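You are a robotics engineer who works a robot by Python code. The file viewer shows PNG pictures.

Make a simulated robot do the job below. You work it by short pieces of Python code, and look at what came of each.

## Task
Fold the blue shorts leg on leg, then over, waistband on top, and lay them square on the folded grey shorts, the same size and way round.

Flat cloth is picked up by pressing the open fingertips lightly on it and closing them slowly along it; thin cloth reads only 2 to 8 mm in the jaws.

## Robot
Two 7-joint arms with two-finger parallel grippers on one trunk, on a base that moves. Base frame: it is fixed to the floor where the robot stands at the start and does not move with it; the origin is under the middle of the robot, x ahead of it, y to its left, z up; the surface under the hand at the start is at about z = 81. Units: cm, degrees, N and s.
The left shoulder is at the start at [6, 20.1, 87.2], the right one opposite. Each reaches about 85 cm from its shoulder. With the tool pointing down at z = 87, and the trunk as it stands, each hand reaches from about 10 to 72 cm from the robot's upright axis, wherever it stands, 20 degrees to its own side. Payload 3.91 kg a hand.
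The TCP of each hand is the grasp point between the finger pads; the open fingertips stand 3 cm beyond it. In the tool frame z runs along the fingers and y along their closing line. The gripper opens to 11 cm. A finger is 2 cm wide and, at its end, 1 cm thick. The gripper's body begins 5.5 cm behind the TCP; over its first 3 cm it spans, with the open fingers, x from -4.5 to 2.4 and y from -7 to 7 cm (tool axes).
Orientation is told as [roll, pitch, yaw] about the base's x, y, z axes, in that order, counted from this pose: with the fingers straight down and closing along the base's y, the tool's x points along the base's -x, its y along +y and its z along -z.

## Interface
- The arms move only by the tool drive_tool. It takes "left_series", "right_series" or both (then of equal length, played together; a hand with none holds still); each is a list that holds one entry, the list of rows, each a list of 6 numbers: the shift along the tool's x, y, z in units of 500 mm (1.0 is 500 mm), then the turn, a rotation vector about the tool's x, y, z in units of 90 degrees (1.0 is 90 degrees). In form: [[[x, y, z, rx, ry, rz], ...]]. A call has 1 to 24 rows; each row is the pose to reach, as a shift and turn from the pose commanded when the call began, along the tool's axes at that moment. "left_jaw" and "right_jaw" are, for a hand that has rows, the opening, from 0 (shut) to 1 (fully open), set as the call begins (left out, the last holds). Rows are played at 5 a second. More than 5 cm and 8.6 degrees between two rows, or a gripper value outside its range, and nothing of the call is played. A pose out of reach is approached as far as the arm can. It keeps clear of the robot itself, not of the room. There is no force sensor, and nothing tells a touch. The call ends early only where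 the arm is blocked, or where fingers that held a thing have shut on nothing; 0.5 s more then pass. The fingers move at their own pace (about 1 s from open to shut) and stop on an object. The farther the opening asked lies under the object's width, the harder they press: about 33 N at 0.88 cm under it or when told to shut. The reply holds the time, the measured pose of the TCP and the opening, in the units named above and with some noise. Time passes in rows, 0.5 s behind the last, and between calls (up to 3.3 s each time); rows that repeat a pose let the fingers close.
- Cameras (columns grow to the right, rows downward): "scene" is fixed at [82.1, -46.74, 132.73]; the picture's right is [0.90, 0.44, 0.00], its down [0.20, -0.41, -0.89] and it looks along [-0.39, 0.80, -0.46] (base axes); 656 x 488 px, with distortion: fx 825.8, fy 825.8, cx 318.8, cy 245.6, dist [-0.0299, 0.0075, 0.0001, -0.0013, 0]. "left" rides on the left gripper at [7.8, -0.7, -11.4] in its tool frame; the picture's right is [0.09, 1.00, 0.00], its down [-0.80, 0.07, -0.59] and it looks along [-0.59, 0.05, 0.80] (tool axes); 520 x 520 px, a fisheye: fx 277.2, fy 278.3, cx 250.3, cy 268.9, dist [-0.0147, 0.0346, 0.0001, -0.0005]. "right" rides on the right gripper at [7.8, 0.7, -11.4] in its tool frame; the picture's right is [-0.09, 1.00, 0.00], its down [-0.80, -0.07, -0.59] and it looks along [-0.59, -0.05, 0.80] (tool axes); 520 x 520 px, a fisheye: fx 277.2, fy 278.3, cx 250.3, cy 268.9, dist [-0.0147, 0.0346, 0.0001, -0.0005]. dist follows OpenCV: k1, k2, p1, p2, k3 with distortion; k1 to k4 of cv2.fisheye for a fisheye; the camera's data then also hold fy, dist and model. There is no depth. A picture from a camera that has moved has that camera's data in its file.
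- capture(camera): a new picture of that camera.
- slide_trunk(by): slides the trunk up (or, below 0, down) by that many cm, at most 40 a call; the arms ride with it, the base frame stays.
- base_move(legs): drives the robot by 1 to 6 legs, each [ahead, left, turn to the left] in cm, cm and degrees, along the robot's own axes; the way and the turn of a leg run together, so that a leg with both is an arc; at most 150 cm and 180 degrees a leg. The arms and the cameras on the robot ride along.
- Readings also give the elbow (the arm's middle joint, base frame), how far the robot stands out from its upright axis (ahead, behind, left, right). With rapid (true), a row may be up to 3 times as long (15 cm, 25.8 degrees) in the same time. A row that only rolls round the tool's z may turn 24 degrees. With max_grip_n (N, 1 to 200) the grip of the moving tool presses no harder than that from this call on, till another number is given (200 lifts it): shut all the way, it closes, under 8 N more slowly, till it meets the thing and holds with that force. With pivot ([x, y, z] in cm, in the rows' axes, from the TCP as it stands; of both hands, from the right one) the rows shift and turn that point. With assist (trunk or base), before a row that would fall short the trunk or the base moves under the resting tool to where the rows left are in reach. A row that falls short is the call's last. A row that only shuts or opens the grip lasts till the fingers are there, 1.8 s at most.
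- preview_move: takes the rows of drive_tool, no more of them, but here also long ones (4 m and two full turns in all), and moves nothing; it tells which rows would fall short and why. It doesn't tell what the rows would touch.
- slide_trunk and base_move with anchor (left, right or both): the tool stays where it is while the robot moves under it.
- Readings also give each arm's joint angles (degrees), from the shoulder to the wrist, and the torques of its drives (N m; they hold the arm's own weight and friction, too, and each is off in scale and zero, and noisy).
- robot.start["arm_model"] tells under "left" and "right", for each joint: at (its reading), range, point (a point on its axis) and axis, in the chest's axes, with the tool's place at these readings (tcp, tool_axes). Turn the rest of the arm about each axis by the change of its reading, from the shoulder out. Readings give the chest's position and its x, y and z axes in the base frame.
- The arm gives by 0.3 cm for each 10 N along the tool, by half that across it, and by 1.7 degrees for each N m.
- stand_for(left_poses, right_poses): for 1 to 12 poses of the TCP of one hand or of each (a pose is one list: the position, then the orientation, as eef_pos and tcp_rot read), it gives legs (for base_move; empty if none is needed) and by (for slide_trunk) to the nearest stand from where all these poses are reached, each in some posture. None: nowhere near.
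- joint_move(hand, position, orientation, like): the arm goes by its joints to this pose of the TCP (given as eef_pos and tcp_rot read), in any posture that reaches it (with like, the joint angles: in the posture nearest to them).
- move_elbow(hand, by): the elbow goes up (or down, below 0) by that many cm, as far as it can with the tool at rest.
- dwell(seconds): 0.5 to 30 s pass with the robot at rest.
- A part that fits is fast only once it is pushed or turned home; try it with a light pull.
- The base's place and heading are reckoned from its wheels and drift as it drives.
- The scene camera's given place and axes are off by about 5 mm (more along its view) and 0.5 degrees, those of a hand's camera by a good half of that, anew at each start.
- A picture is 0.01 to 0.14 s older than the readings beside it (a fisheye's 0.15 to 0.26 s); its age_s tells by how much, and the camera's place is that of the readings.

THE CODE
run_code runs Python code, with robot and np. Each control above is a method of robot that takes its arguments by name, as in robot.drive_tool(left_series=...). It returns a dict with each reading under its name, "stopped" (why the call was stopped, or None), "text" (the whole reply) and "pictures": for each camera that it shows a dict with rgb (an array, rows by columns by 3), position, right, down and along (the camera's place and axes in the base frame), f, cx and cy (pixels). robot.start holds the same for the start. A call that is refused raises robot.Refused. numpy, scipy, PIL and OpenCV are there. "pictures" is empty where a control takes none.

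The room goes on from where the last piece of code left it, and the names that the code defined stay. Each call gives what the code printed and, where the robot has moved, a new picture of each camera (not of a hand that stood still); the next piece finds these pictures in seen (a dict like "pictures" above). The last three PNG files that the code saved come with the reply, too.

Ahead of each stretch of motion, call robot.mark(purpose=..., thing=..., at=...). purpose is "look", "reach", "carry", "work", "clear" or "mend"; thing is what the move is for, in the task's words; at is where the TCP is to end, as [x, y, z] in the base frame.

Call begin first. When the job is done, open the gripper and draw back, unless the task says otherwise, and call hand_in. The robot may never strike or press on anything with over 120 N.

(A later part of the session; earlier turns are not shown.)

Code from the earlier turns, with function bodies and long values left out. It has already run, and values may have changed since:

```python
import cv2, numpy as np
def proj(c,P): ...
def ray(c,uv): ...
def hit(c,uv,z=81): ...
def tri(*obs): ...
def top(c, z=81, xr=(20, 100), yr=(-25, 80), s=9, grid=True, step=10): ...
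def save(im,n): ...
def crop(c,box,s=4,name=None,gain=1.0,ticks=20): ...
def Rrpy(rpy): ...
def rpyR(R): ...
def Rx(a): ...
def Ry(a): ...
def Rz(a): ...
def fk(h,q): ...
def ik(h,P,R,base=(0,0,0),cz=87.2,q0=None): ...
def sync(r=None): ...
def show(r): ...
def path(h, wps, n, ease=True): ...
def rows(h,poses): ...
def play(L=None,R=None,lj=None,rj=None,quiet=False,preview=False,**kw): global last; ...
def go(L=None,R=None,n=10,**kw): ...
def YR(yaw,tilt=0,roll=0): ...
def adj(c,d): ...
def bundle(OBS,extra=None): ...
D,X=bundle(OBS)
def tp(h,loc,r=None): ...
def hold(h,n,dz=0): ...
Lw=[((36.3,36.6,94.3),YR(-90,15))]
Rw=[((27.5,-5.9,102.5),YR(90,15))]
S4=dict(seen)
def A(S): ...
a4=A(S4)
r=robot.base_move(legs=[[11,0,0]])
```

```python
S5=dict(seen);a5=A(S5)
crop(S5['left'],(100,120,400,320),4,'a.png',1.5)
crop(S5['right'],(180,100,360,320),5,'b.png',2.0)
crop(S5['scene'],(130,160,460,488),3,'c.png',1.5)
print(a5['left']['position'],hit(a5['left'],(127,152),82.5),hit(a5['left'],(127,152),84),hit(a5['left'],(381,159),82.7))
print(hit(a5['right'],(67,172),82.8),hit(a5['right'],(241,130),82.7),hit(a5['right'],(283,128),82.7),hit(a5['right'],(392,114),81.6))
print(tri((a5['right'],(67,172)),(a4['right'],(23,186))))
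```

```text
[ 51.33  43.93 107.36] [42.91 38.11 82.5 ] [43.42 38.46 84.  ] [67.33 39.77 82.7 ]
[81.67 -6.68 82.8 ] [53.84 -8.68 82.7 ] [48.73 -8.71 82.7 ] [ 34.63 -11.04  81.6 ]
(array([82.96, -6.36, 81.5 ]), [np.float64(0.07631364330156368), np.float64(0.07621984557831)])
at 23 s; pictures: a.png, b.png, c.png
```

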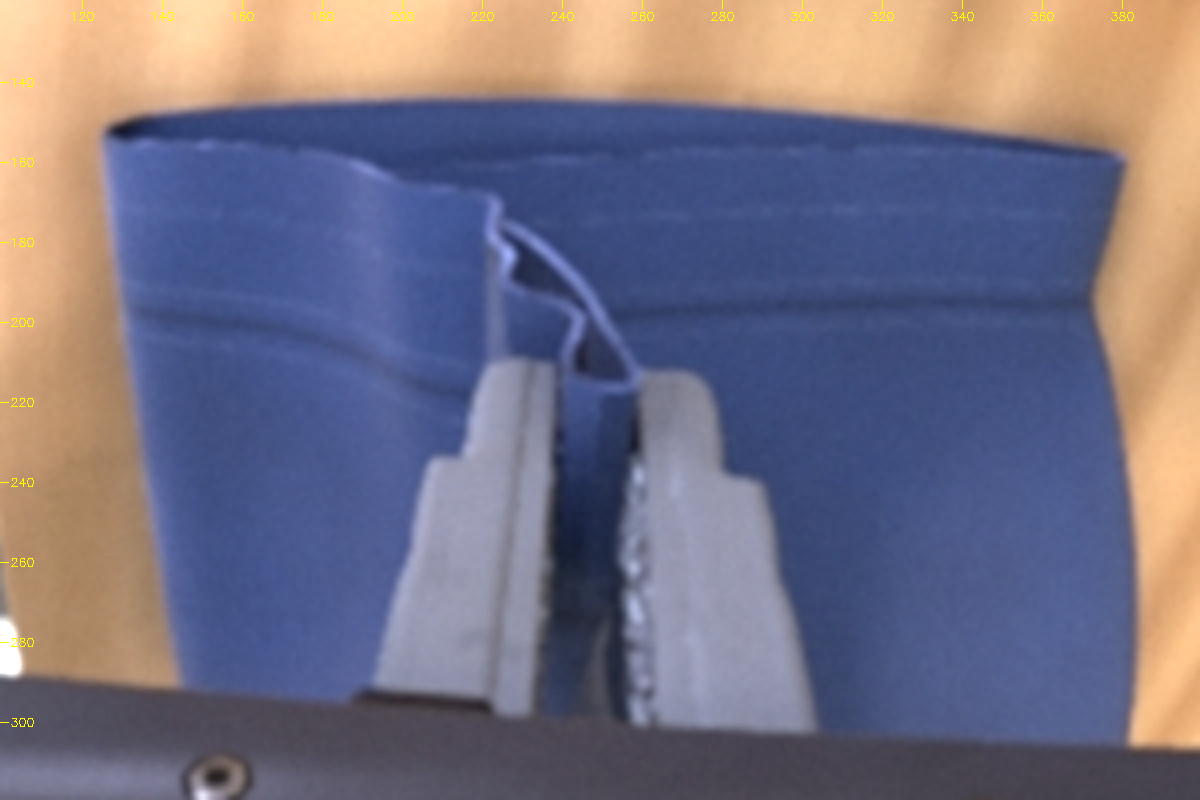

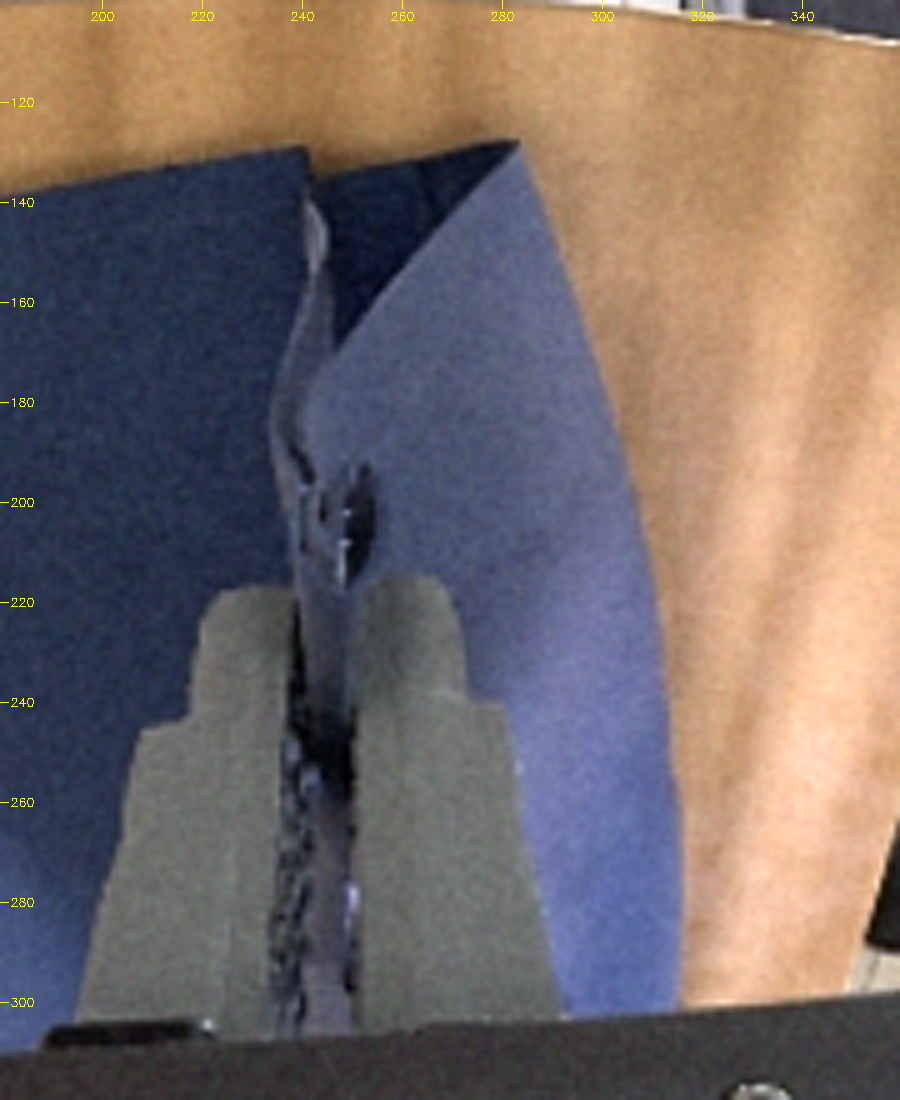

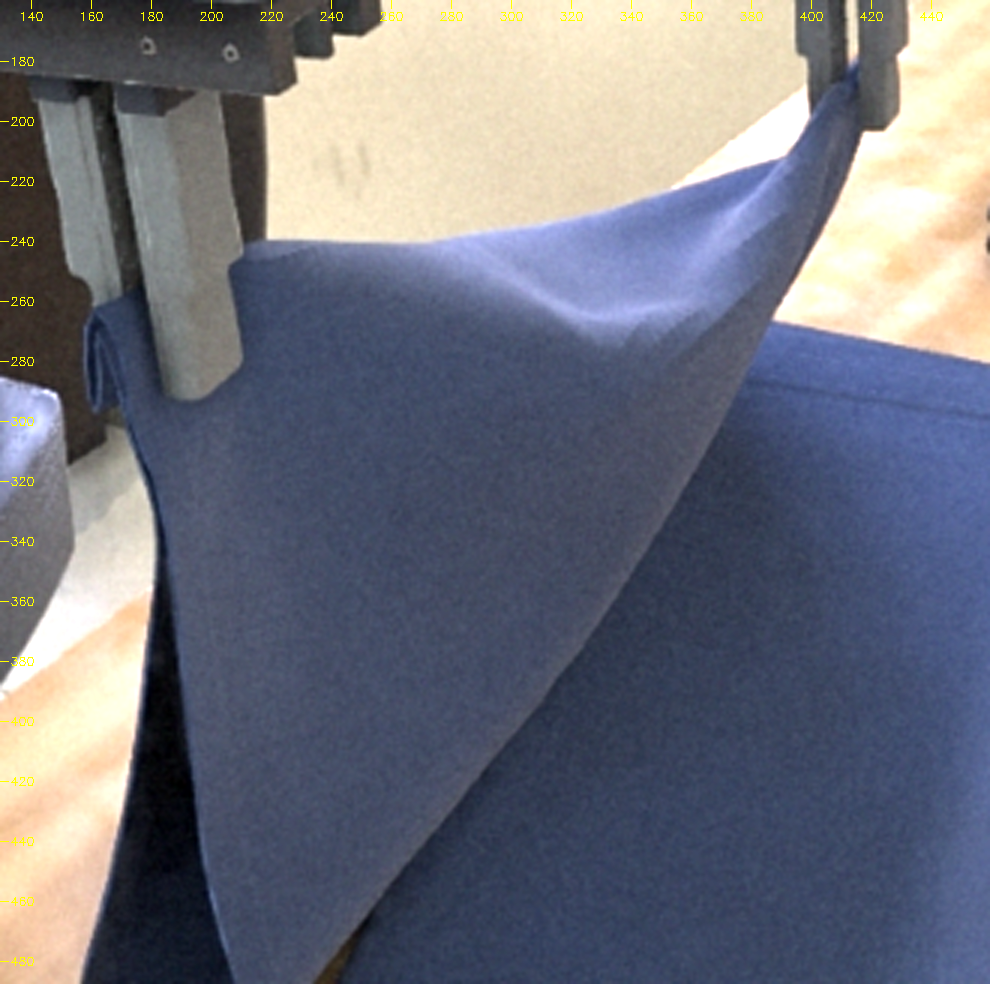

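```python
Lw=[((59,36.5,93.5),YR(-88,-5)),((63.8,36.6,88.5),YR(-87,-15))]
Rw=[((65,-5.2,101),YR(93,2)),((75.0,-4.5,89.5),YR(94,0))]
go(Lw,Rw,n=14,preview=True)
r=go(Lw,Rw,n=14)
```

```text
every row is in reach
left pos [63.78, 36.62, 88.45] cmd [63.8 36.6 88.5] rot [-15.1, 0.9, -86.9] w 0.96 q [16.8, 43.2, 8.2, 62.9, -27.6, 87.0, -89.8] tq [-4.31, -11.85, 1.66, -7.6, 0.11, 0.21, 0.04] elb [39.2, 34.9, 118.1]
right pos [75.05, -4.47, 89.48] cmd [75.  -4.5 89.5] rot [-0.2, 0.2, 94.0] w 0.52 q [-17.3, 64.4, 3.2, 40.1, -22.3, 82.6, -70.9] tq [-6.87, -19.94, 1.28, -5.98, -0.16, -0.16, 0.01] elb [46.1, -16.6, 114.0]
stopped None base [11.18, -0.05, 0.4] chest [11.34, 0.06, 97.18] t 27.7
at 28 s; pictures: scene, right, left
```

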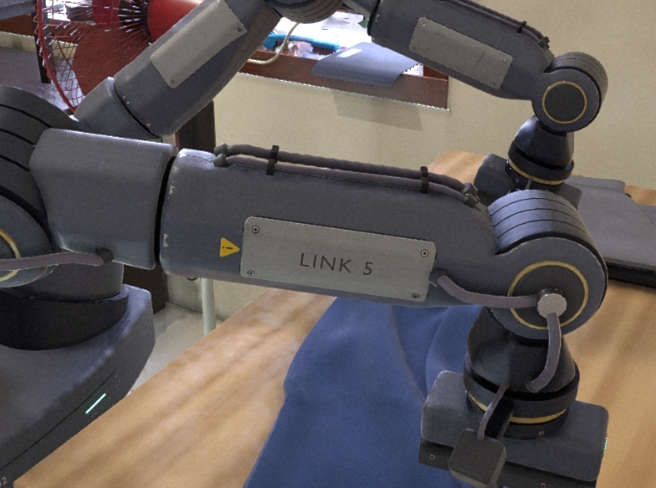

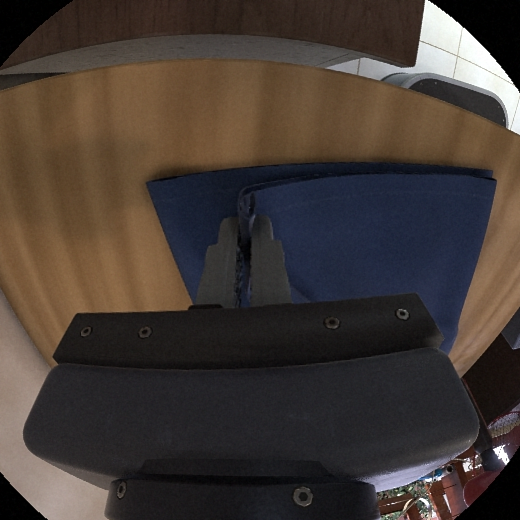

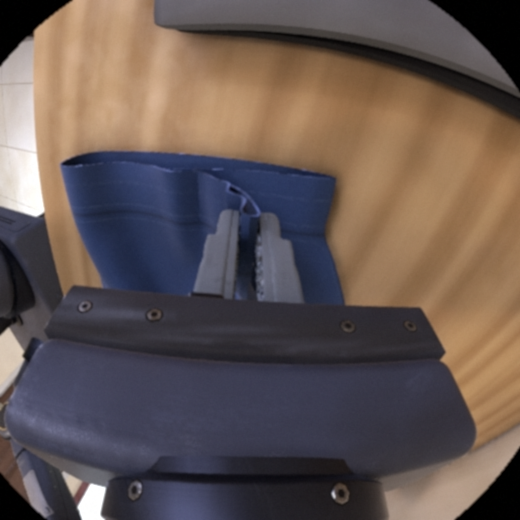

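```python
S6=dict(seen);a6=A(S6)
save(np.hstack([top(a6['right'],z=82.8,xr=(35,90),yr=(-15,25),s=10,step=5),top(a6['left'],z=82.8,xr=(35,90),yr=(15,55),s=10,step=5)]),'a.png')
crop(S6['left'],(50,130,360,320),3,'b.png',1.5)
crop(S6['scene'],(230,280,500,488),4,'c.png',1.4)
print(hit(a6['right'],(146,183),82.8),hit(a6['right'],(493,171),82.4),hit(a6['right'],(497,180),83.2))
print(tri((a5['right'],(67,172)),(a6['right'],(146,183))))
print(hit(a6['left'],(61,163),83),hit(a6['left'],(336,177),82.8), tri((a6['left'],(336,177)),(a5['left'],(381,159))))
```

```text
[82.15 -6.63 82.8 ] [53.86 -8.63 82.4 ] [53.91 -8.09 83.2 ]
(array([82.52, -6.43, 81.9 ]), [np.float64(0.07486629437106161), np.float64(0.07521735291988431)])
[44.43 37.47 83.  ] [67.34 39.97 82.8 ] (array([67.38, 39.83, 82.58]), [np.float64(0.08180043546031028), np.float64(0.0817770928371586)])
at 28 s; pictures: a.png, b.png, c.png
```

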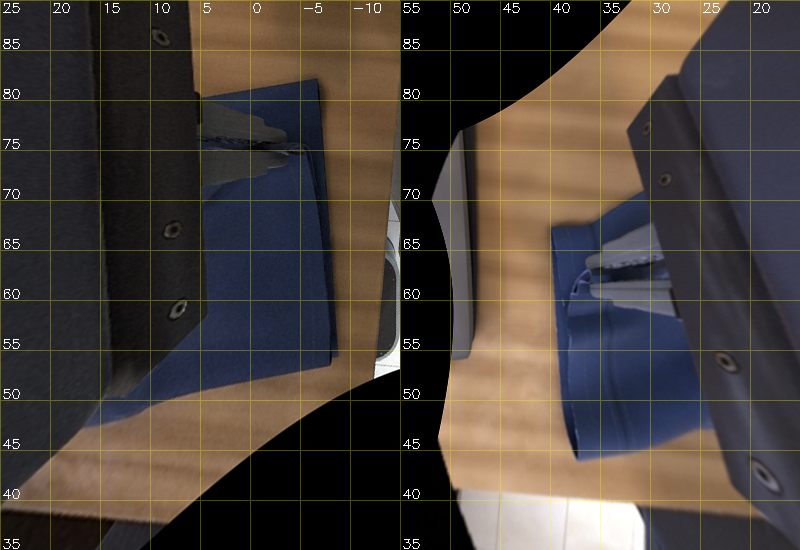

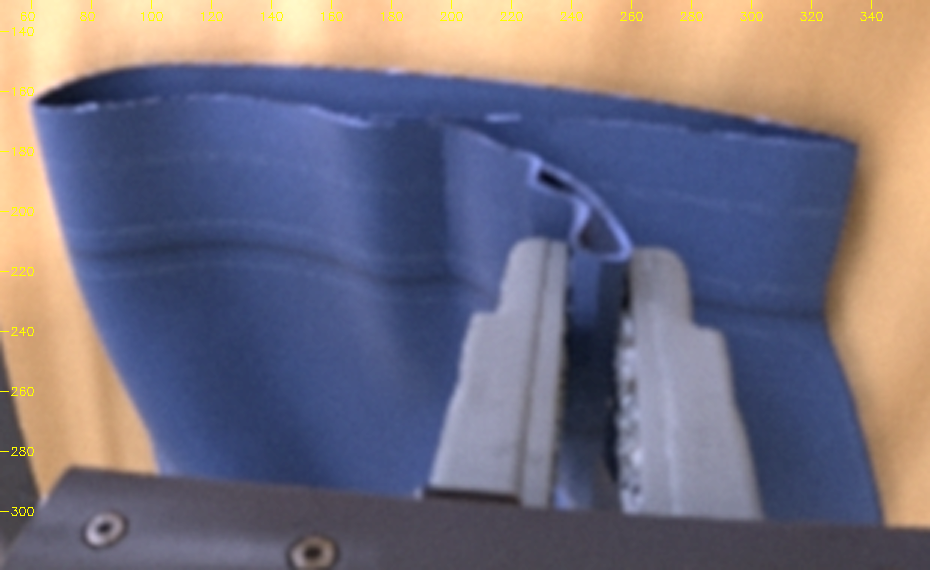

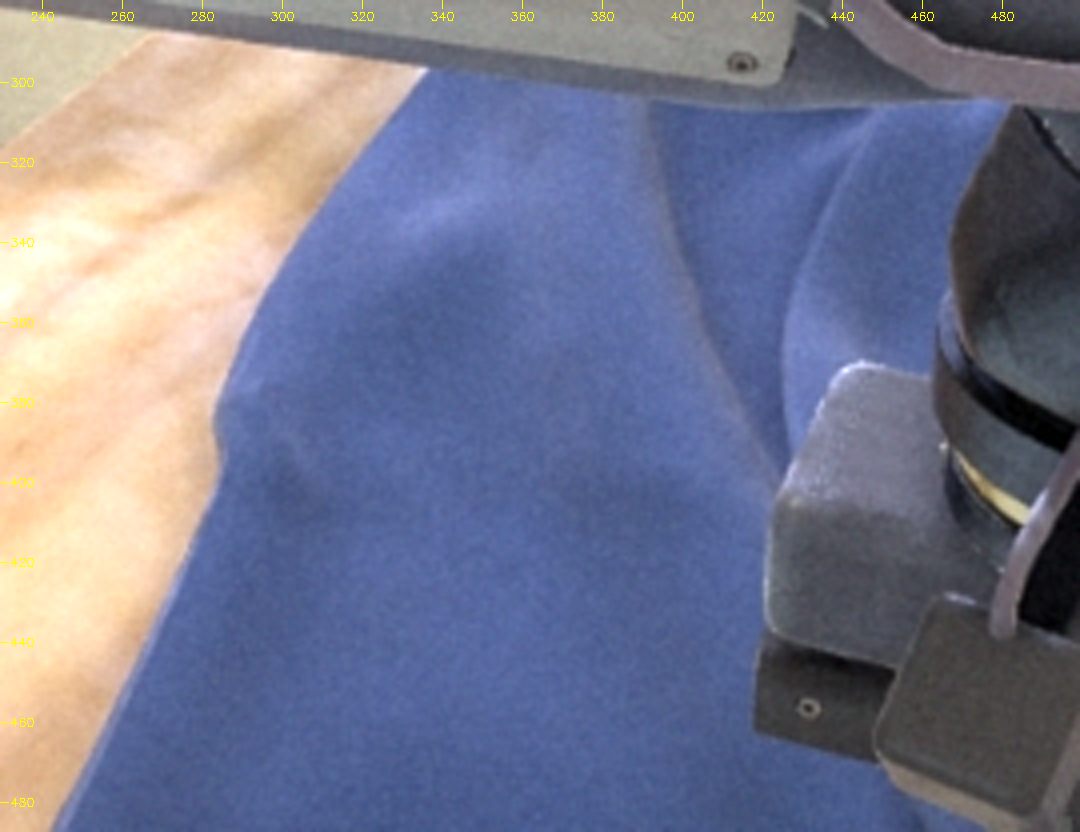

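```python
r=go([((65.0,36.9,86.8),YR(-87,-20))],[((76.2,-4.7,87.0),YR(94,-3))],n=4,quiet=True)
robot.mark(purpose='clear',thing='blue shorts: let go of the folded-over leg',at=[68,-3,100])
r=play(hold('left',4),hold('right',4),lj=7,rj=7,quiet=True)
r=go([((66,37,92),YR(-87,-12)),((62,35,101),YR(-87,0))],[((76.5,-4.7,92),YR(94,0)),((72,-6,101),YR(94,8))],n=8)
```

```text
left pos [62.02, 34.99, 101.03] cmd [ 62.  35. 101.] rot [0.1, 0.0, -87.0] w 7.02 q [14.3, 24.7, 11.3, 70.6, -24.9, 84.0, -88.7] tq [-3.66, -8.61, 1.56, -8.94, 0.13, 0.08, -0.03] elb [30.7, 33.9, 124.9]
right pos [71.98, -5.97, 101.04] cmd [ 72.  -6. 101.] rot [-8.1, 0.4, 93.8] w 6.97 q [-21.4, 48.2, 2.7, 50.2, -23.7, 82.4, -68.7] tq [-5.86, -16.03, 2.46, -6.84, 0.04, -0.08, -0.03] elb [40.5, -19.2, 121.5]
stopped None base [11.18, -0.05, 0.4] chest [11.27, 0.04, 97.18] t 33.5
at 33 s; pictures: scene, right, left
```

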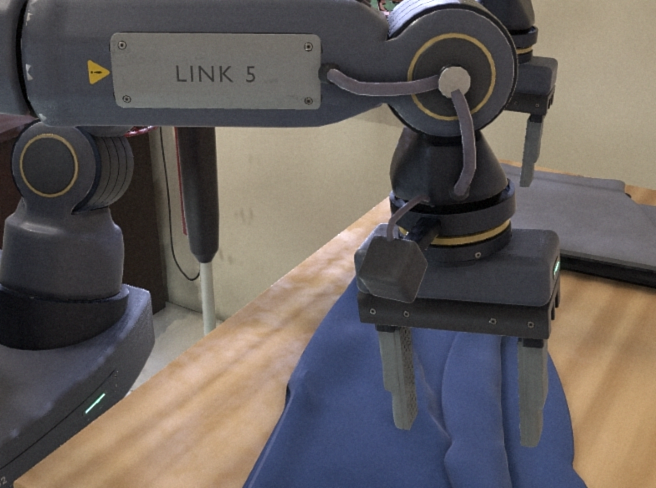

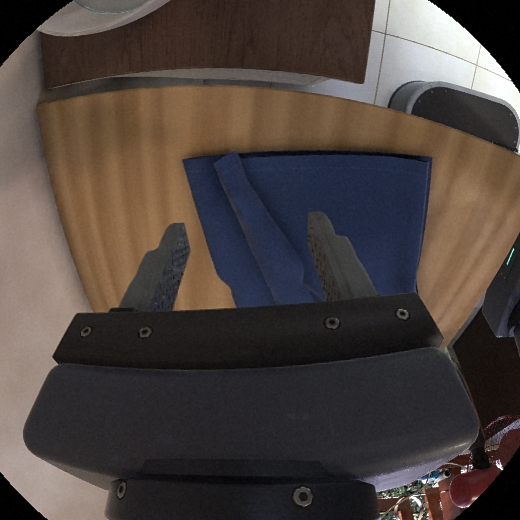

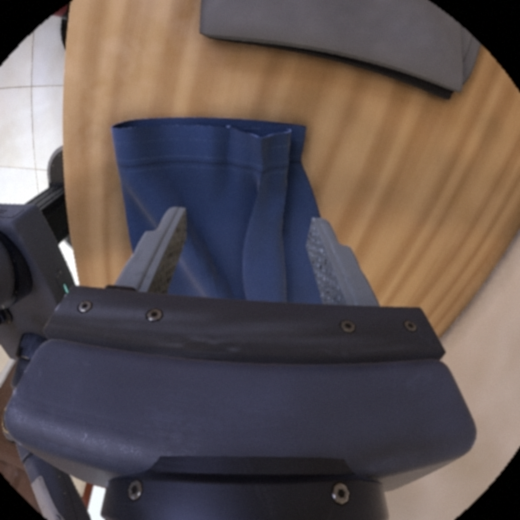

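```python
S7=dict(seen);a7=A(S7)
def gain(im,g): return np.clip(im.astype(float)*g,0,255).astype(np.uint8)
save(gain(np.hstack([top(a7[k],z=83.8,xr=(40,88),yr=(-12,43),s=9,step=5) for k in ['right','left']]),1.5),'a.png')
crop(S7['left'],(100,100,340,310),4,'b.png',1.6)
save(np.hstack([crop(S7['right'],(170,135,350,315),4,None,2.2),crop(S7['scene'],(390,308,600,488),4,None,1.4)]),'c.png')
```

```text
at 33 s; pictures: a.png, b.png, c.png
```

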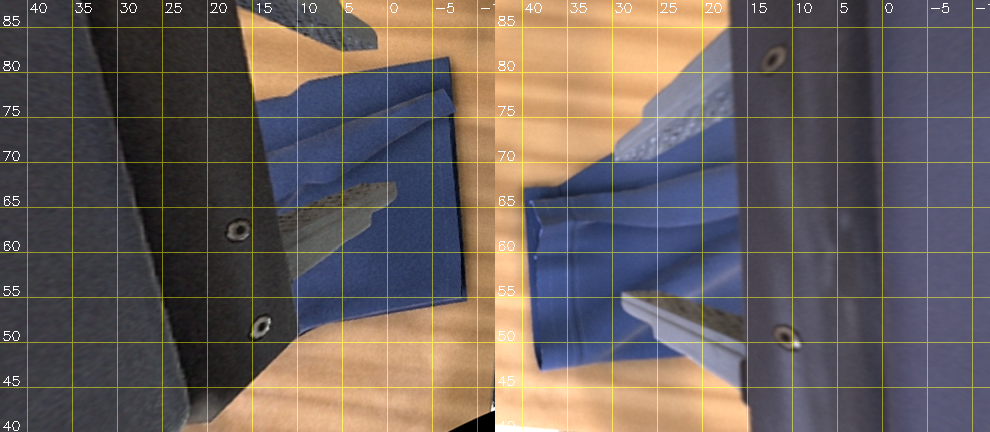

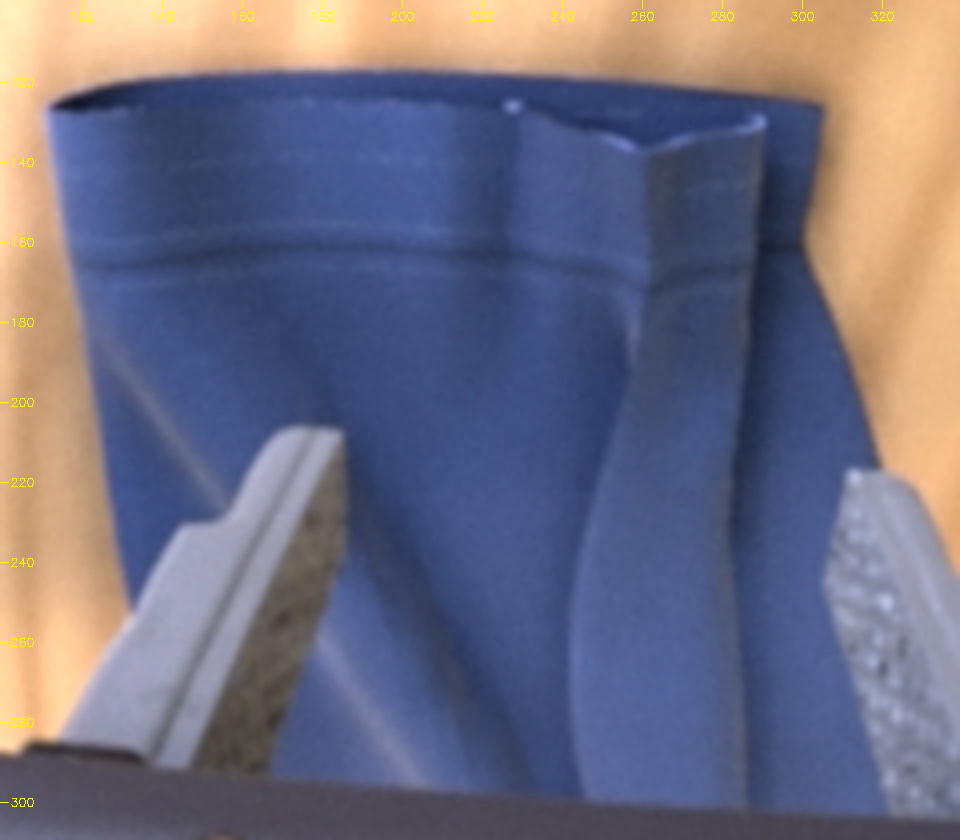

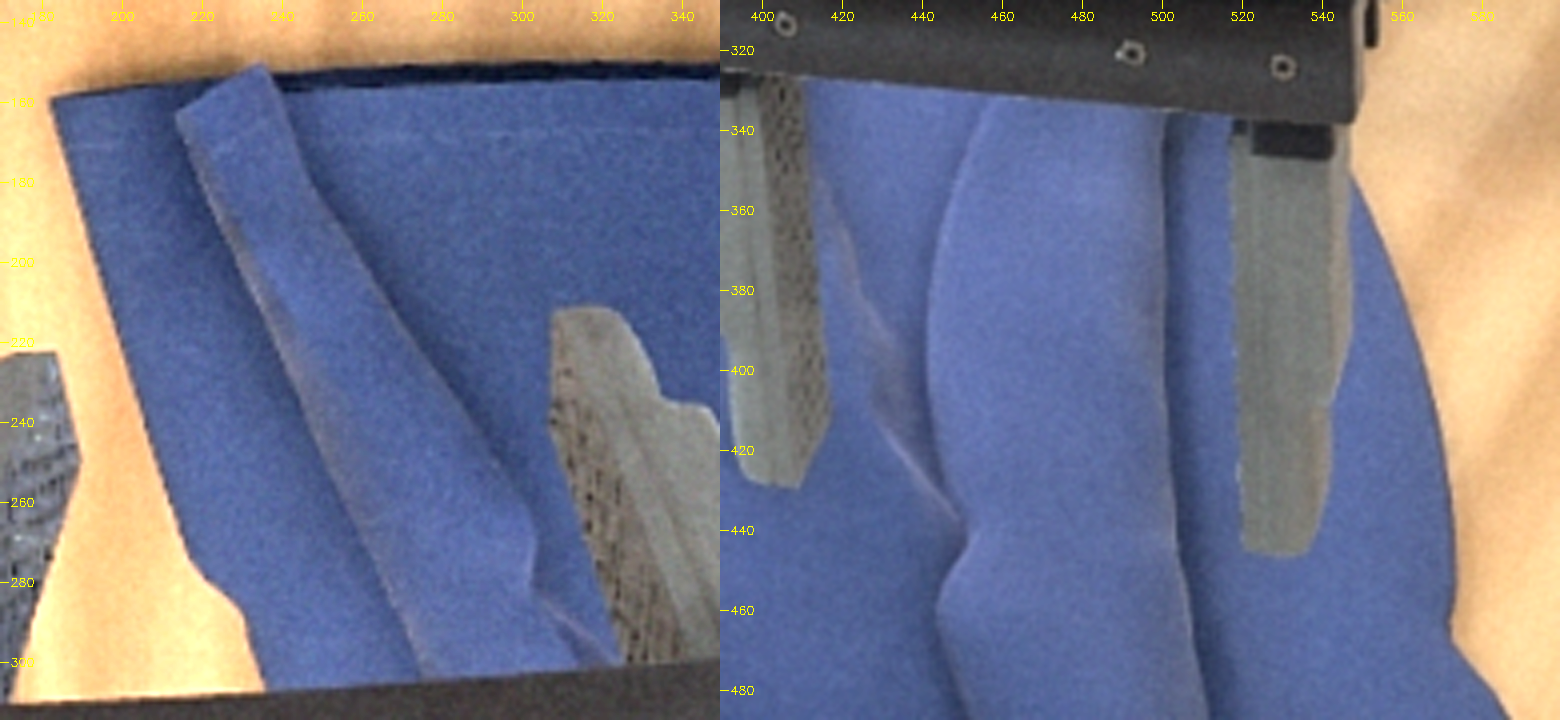

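```python
print('notch',tri((a7['scene'],(451.5,441)),(a7['right'],(302,281))))
print('bump',tri((a7['scene'],(443.5,460)),(a7['right'],(303,267))))
print('lower notch',tri((a7['scene'],(572,467)),(a7['right'],(229,286))))
# curve matching between scene and right / left views
def curve3d(cA,ptsA,cB,ptsB):
    ptsB=np.array(ptsB,float);t=np.linspace(0,len(ptsB)-1,400)
    B=np.stack([np.interp(t,np.arange(len(ptsB)),ptsB[:,i]) for i in (0,1)],1)
    for uv in ptsA:
        zs=np.arange(81,90,0.05);P=np.array([hit(cA,uv,z) for z in zs]);q=proj(cB,P)
        d=np.linalg.norm(q[:,None]-B[None],axis=2).min(1);i=d.argmin();print('  ',uv,P[i],d[i].round(1))
print('edge (left vs scene)')
curve3d(a7['left'],[(258,195),(251,215),(245,235),(242,260),(243,285),(245,298)],a7['scene'],[(458,333),(450,347),(444,367),(441,390),(442,410),(446,428),(451,441),(443,460),(446,474),(450,487)])
print('fold (left vs scene)')
curve3d(a7['left'],[(284,210),(282,235),(284,270),(286,298)],a7['scene'],[(501,337),(500,360),(501,400),(502,440),(507,460),(512,487)])
print('wrinkle')
curve3d(a7['left'],[(181,262),(193,281),(206,297)],a7['scene'],[(415,350),(422,375),(428,405),(448,436)])
for uv in [(235,151),(213,163),(247,183),(270,215),(295,250)]: print(uv,hit(a7['right'],uv,84),hit(a7['right'],uv,86))
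for uv in [(261,137),(290,129),(228,126),(112,126),(305,126)]: print(uv,hit(a7['left'],uv,83),hit(a7['left'],uv,85))
print('near waist',tri((a7['left'],(112,126)),(a6['left'],(61,163))))
```

```text
notch (array([67.63,  8.37, 84.33]), [np.float64(0.17743269012689866), np.float64(0.1775126854285473)])
bump (array([67.56,  6.79, 83.41]), [np.float64(0.24517280940742353), np.float64(0.2452384084891628)])
lower notch (array([77.66, 11.17, 83.03]), [np.float64(0.1376614701028279), np.float64(0.13776690223892635)])
edge (left vs scene)
   (258, 195) [63.81 30.36 81.  ] 21.4
   (251, 215) [63.26 28.18 82.25] 11.9
   (245, 235) [62.83 26.08 83.55] 3.2
   (242, 260) [62.86 23.02 84.4 ] 0.1
   (243, 285) [63.37 20.13 85.65] 0.1
   (245, 298) [63.79 18.93 86.7 ] 0.1
fold (left vs scene)
   (284, 210) [67.06 29.41 82.25] 5.6
   (282, 235) [67.76 25.32 81.  ] 1.6
   (284, 270) [69.2  19.77 81.  ] 0.3
   (286, 298) [70.67 14.54 81.  ] 0.1
wrinkle
   (181, 262) [55.19 21.43 84.05] 39.4
   (193, 281) [56.97 19.45 85.15] 29.2
   (206, 297) [58.83 17.77 86.05] 16.6
(235, 151) [75.71 -7.6  84.  ] [75.31 -8.04 86.  ]
(213, 163) [78.15 -6.32 84.  ] [77.58 -6.85 86.  ]
(247, 183) [74.56 -4.05 84.  ] [74.24 -4.74 86.  ]
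(270, 215) [72.06 -0.32 84.  ] [71.92 -1.28 86.  ]
(295, 250) [68.98  4.13 84.  ] [69.06  2.86 86.  ]
(261, 137) [62.95 37.73 83.  ] [62.83 38.05 85.  ]
(290, 129) [65.78 39.09 83.  ] [65.46 39.32 85.  ]
(228, 126) [59.43 38.46 83.  ] [59.54 38.73 85.  ]
(112, 126) [46.56 37.91 83.  ] [47.55 38.21 85.  ]
(305, 126) [67.26 39.72 83.  ] [66.84 39.9  85.  ]
near waist (array([47.83, 38.41, 85.63]), [np.float64(0.1057949087658345), np.float64(0.10579170420386569)])
at 33 s; pictures: none, as the robot has not moved
```

```python
robot.mark(purpose='mend',thing='blue shorts: turn out the doubled-back side strip of the top leg',at=[79,8.5,87])
Lw=[((59.8,26,93),YR(-20)),((59.5,24.8,86.25),YR(5))]
Rw=[((65.5,3,93),YR(42)),((65,4.8,86.25),YR(24))]
go(Lw,Rw,n=18,preview=True)
r=go(Lw,Rw,n=18)
```

```text
every row is in reach
Traceback (most recent call last):
  File "code25", line 6, in <module>
    r=go(Lw,Rw,n=18)
  File "code8", line 41, in go
    return play(path('left',L,n) if L else None,path('right',R,n) if R else None,**kw)
  File "code8", line 34, in play
    r=robot.drive_tool(**a,**kw);last=r
Refused: row 6 steps farther than a row can; nothing moved
at 33 s; pictures: scene
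```

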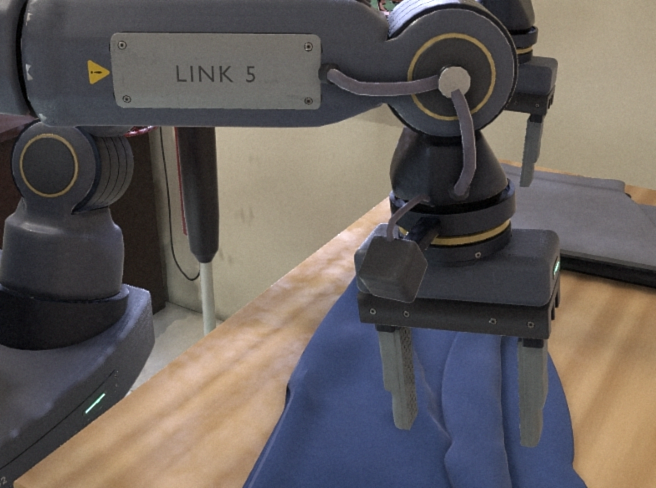

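```python
Lw=[((60,27,94),YR(-30)),((59.5,24.8,86.25),YR(5))]
Rw=[((66,2,94),YR(50)),((65,4.8,86.25),YR(24))]
r=go(Lw,Rw,n=19)
```

```text
left pos [59.45, 24.81, 86.29] cmd [59.5  24.8  86.25] rot [0.1, 0.0, 5.1] w 7.02 q [-2.9, 30.4, -5.6, 96.0, -21.4, 54.9, 15.7] tq [-3.51, -8.01, 0.92, -6.55, 0.23, 0.08, 0.03] elb [34.1, 29.3, 124.9]
right pos [64.98, 4.9, 86.31] cmd [65.    4.8  86.25] rot [-0.2, 0.0, 24.1] w 6.97 q [-34.3, 58.5, -9.5, 65.5, -10.5, 66.4, 9.6] tq [-5.26, -17.2, 1.47, -6.23, 0.0, -0.01, -0.06] elb [40.8, -11.0, 119.4]
stopped None base [11.18, -0.05, 0.4] chest [11.27, 0.05, 97.18] t 37.7
at 38 s; pictures: scene, right, left
```

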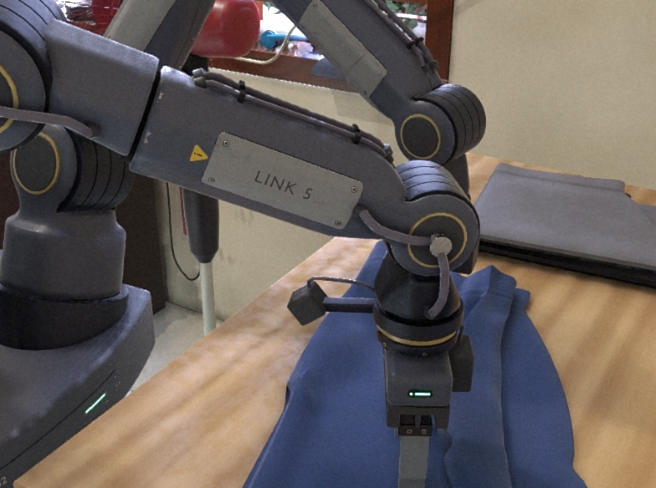

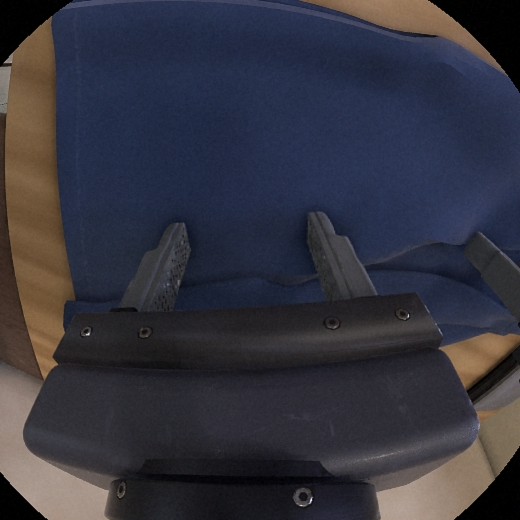

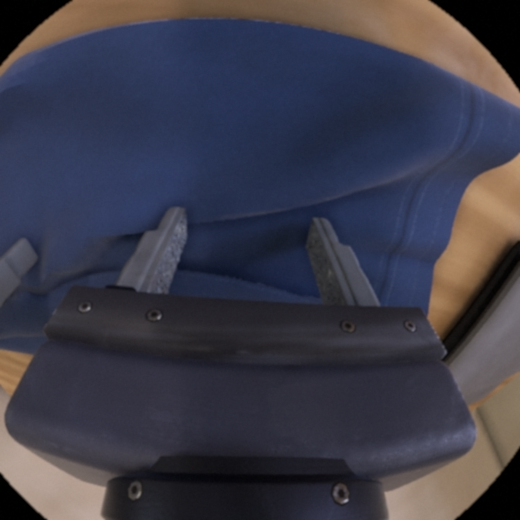

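```python
S8=dict(seen);a8=A(S8)
crop(S8['right'],(50,190,520,350),2,'a.png',2.2)
crop(S8['left'],(0,180,460,340),2,'b.png',1.8)
crop(S8['scene'],(380,250,600,488),4,'c.png',1.4)
print('R edge');curve3d(a8['right'],[(200,285),(240,280),(265,279),(285,285),(310,277),(400,270),(440,274)],a7['scene'],[(458,333),(450,347),(444,367),(441,390),(442,410),(446,428),(451,441),(443,460),(446,474),(450,487)])
print('L edge');curve3d(a8['left'],[(100,273),(190,270),(230,277),(270,287),(300,296)],a7['scene'],[(458,333),(450,347),(444,367),(441,390),(442,410),(446,428),(451,441),(443,460),(446,474),(450,487)])
```

```text
R edge
   (200, 285) [69.02  3.01 84.3 ] 0.1
   (240, 280) [67.77  5.28 84.35] 0.0
   (265, 279) [67.46  6.82 84.  ] 0.3
   (285, 285) [67.43  8.17 84.1 ] 0.1
   (310, 277) [66.85  9.85 83.3 ] 0.1
   (400, 270) [64.03 15.86 83.5 ] 0.1
   (440, 274) [63.08 19.64 83.6 ] 0.2
L edge
   (100, 273) [64.25 15.11 83.8 ] 0.1
   (190, 270) [62.84 21.63 83.8 ] 0.3
   (230, 277) [62.72 24.19 84.1 ] 0.2
   (270, 287) [63.09 26.82 84.1 ] 10.4
   (300, 296) [63.39 28.91 84.25] 23.4
at 38 s; pictures: a.png, b.png, c.png
```

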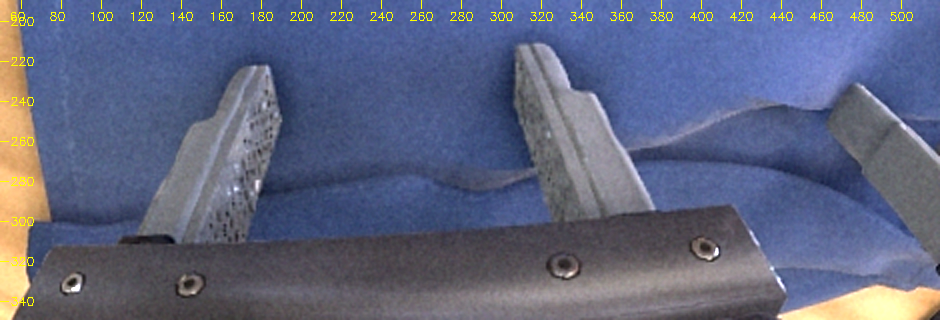

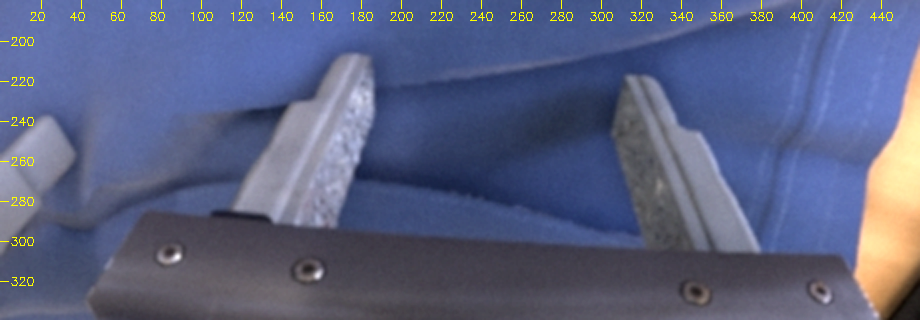

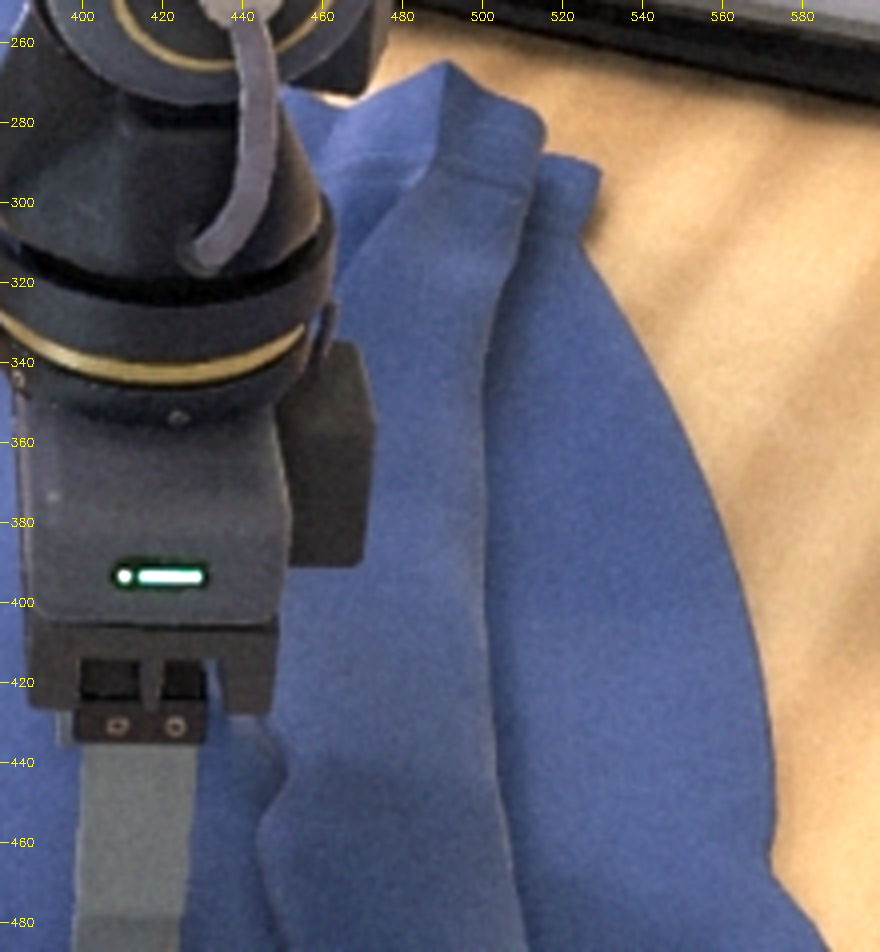

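```python
def tipP(P,R): return np.array(P,float)-R@np.array([0,0,3.])   # TCP for a wanted fingertip place
r=go([((67.3,26.6,86.1),YR(10))],[((72.7,6.8,86.1),YR(20))],n=9)
```

```text
left pos [67.25, 26.59, 86.12] cmd [67.3 26.6 86.1] rot [-0.1, 0.3, 9.7] w 7.02 q [-0.3, 41.4, -5.7, 75.7, -18.3, 63.0, 14.2] tq [-4.67, -10.13, 1.38, -8.36, -0.01, -0.06, -0.01] elb [39.4, 28.7, 121.1]
right pos [72.62, 6.83, 86.16] cmd [72.7  6.8 86.1] rot [-0.1, -0.1, 20.1] w 6.97 q [-30.0, 74.2, -9.4, 33.7, -9.1, 81.4, 8.7] tq [-6.31, -20.08, 0.64, -6.42, -0.03, -0.09, -0.02] elb [45.2, -8.1, 111.4]
stopped None base [11.18, -0.05, 0.4] chest [11.3, 0.06, 97.18] t 40.0
at 40 s; pictures: scene, right, left
```

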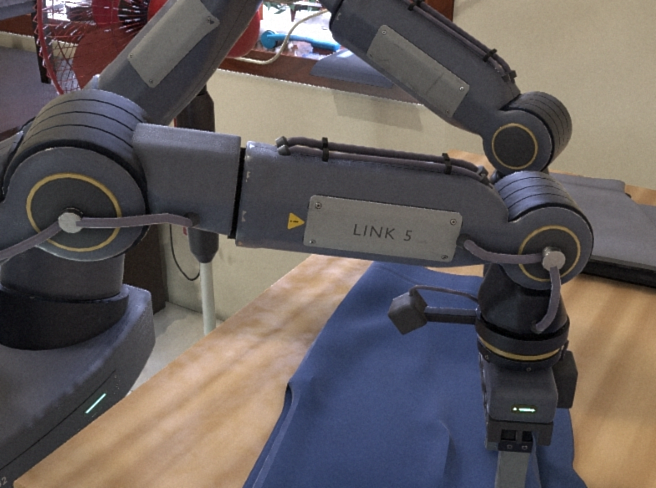

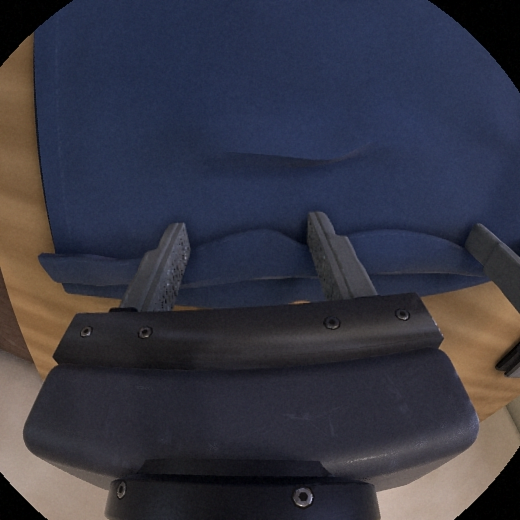

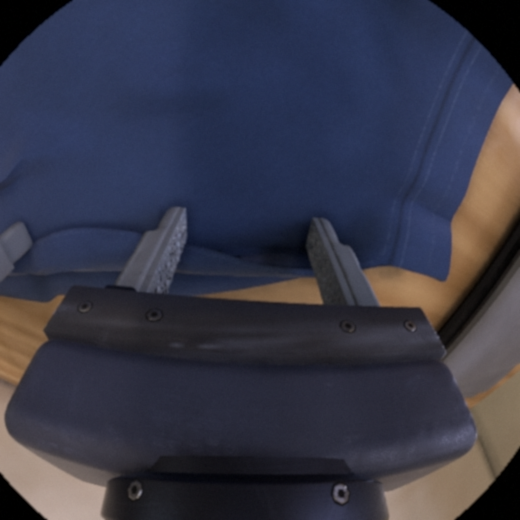

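```python
S9=dict(seen);a9=A(S9)
save(gain(np.hstack([top(a9[k],z=83,xr=(42,90),yr=(-12,45),s=9,step=5) for k in ['right','left']]),1.6),'a.png')
```

```text
at 40 s; pictures: a.png
```

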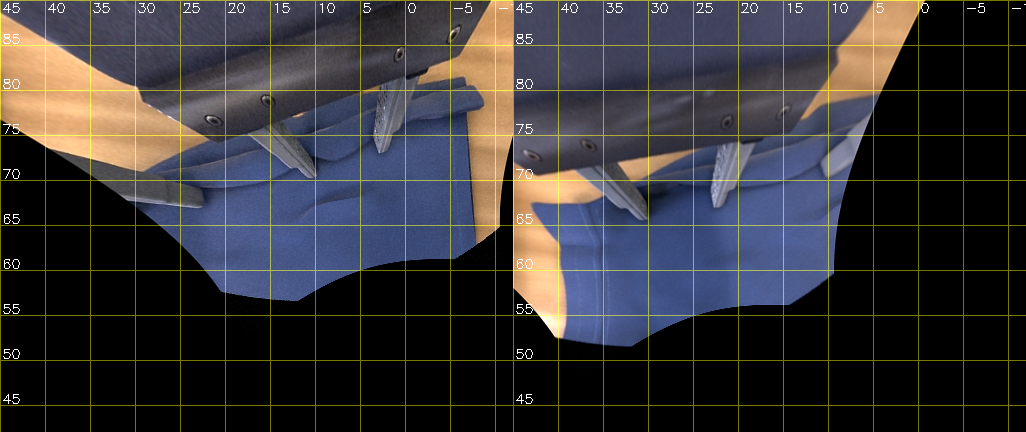

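```python
Ra=YR(18,10);Rb=YR(16,16)
Rw=[(tipP((76,7.5,83.35),Ra),Ra),(tipP((78.5,8.0,84.2),Rb),Rb),(tipP((79,8.5,89),Rb),Rb)]
Lw=[((70,27,86.2),YR(12)),((72,27.2,87.2),YR(12)),((72.5,27.2,92),YR(12))]
go(Lw,Rw,n=10,preview=True)
r=go(Lw,Rw,n=10)
```

```text
every row is in reach
left pos [72.46, 27.25, 92.09] cmd [72.5 27.2 92. ] rot [-0.1, 0.1, 11.9] w 7.02 q [-1.2, 46.7, -5.4, 54.8, -16.5, 78.2, 12.7] tq [-4.8, -10.76, 0.8, -9.04, 0.16, 0.09, -0.04] elb [41.6, 27.6, 119.2]
right pos [78.16, 8.58, 91.99] cmd [78.17  8.5  91.88] rot [-4.4, -15.4, 16.6] w 6.97 q [-32.4, 76.2, -13.1, 21.9, -12.6, 77.7, 13.1] tq [-6.37, -19.32, 0.58, -7.1, -0.09, -0.28, -0.02] elb [44.8, -6.4, 110.8]
stopped None base [11.18, -0.05, 0.4] chest [11.32, 0.06, 97.18] t 42.4
at 42 s; pictures: scene, right, left
```

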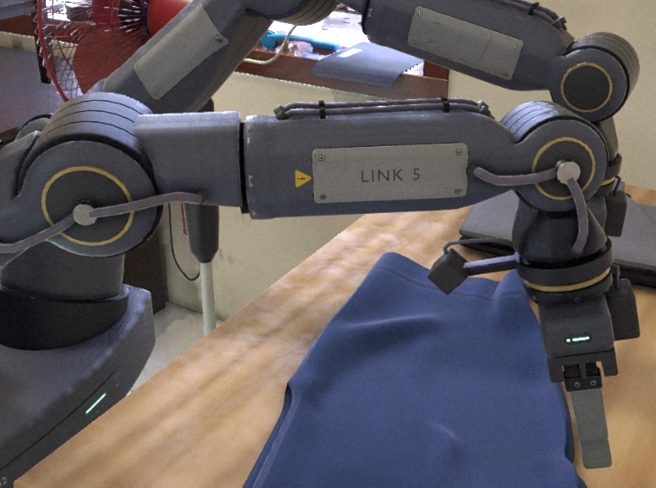

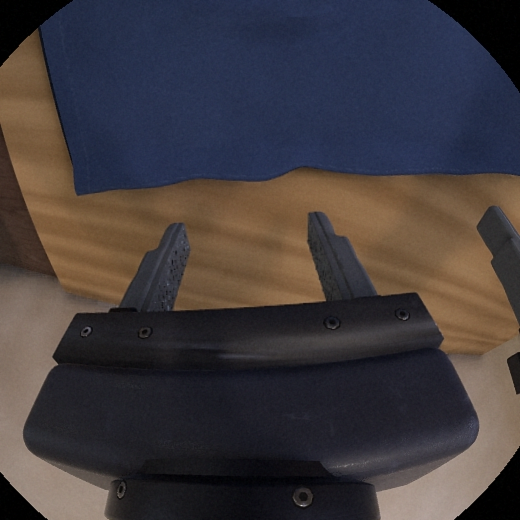

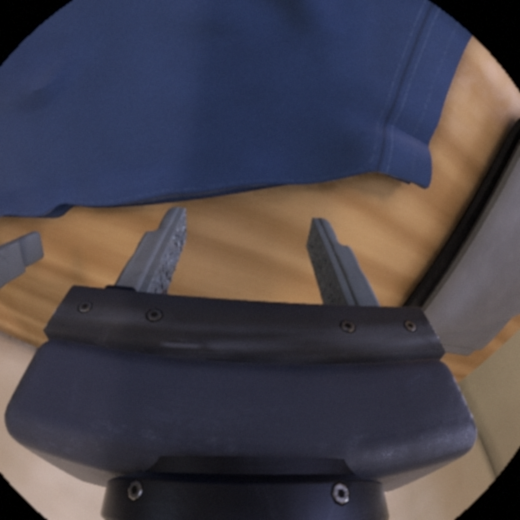

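```python
S10=dict(seen);a10=A(S10)
save(gain(np.hstack([top(a10[k],z=83,xr=(42,90),yr=(-12,45),s=9,step=5) for k in ['right','left']]),1.6),'a.png')
save(gain(top(a10['scene'],z=83,xr=(40,90),yr=(-12,52),s=13,step=5),1.3),'b.png')
crop(S10['scene'],(230,230,600,488),3,'c.png',1.4);
```

```text
at 42 s; pictures: a.png, b.png, c.png
```

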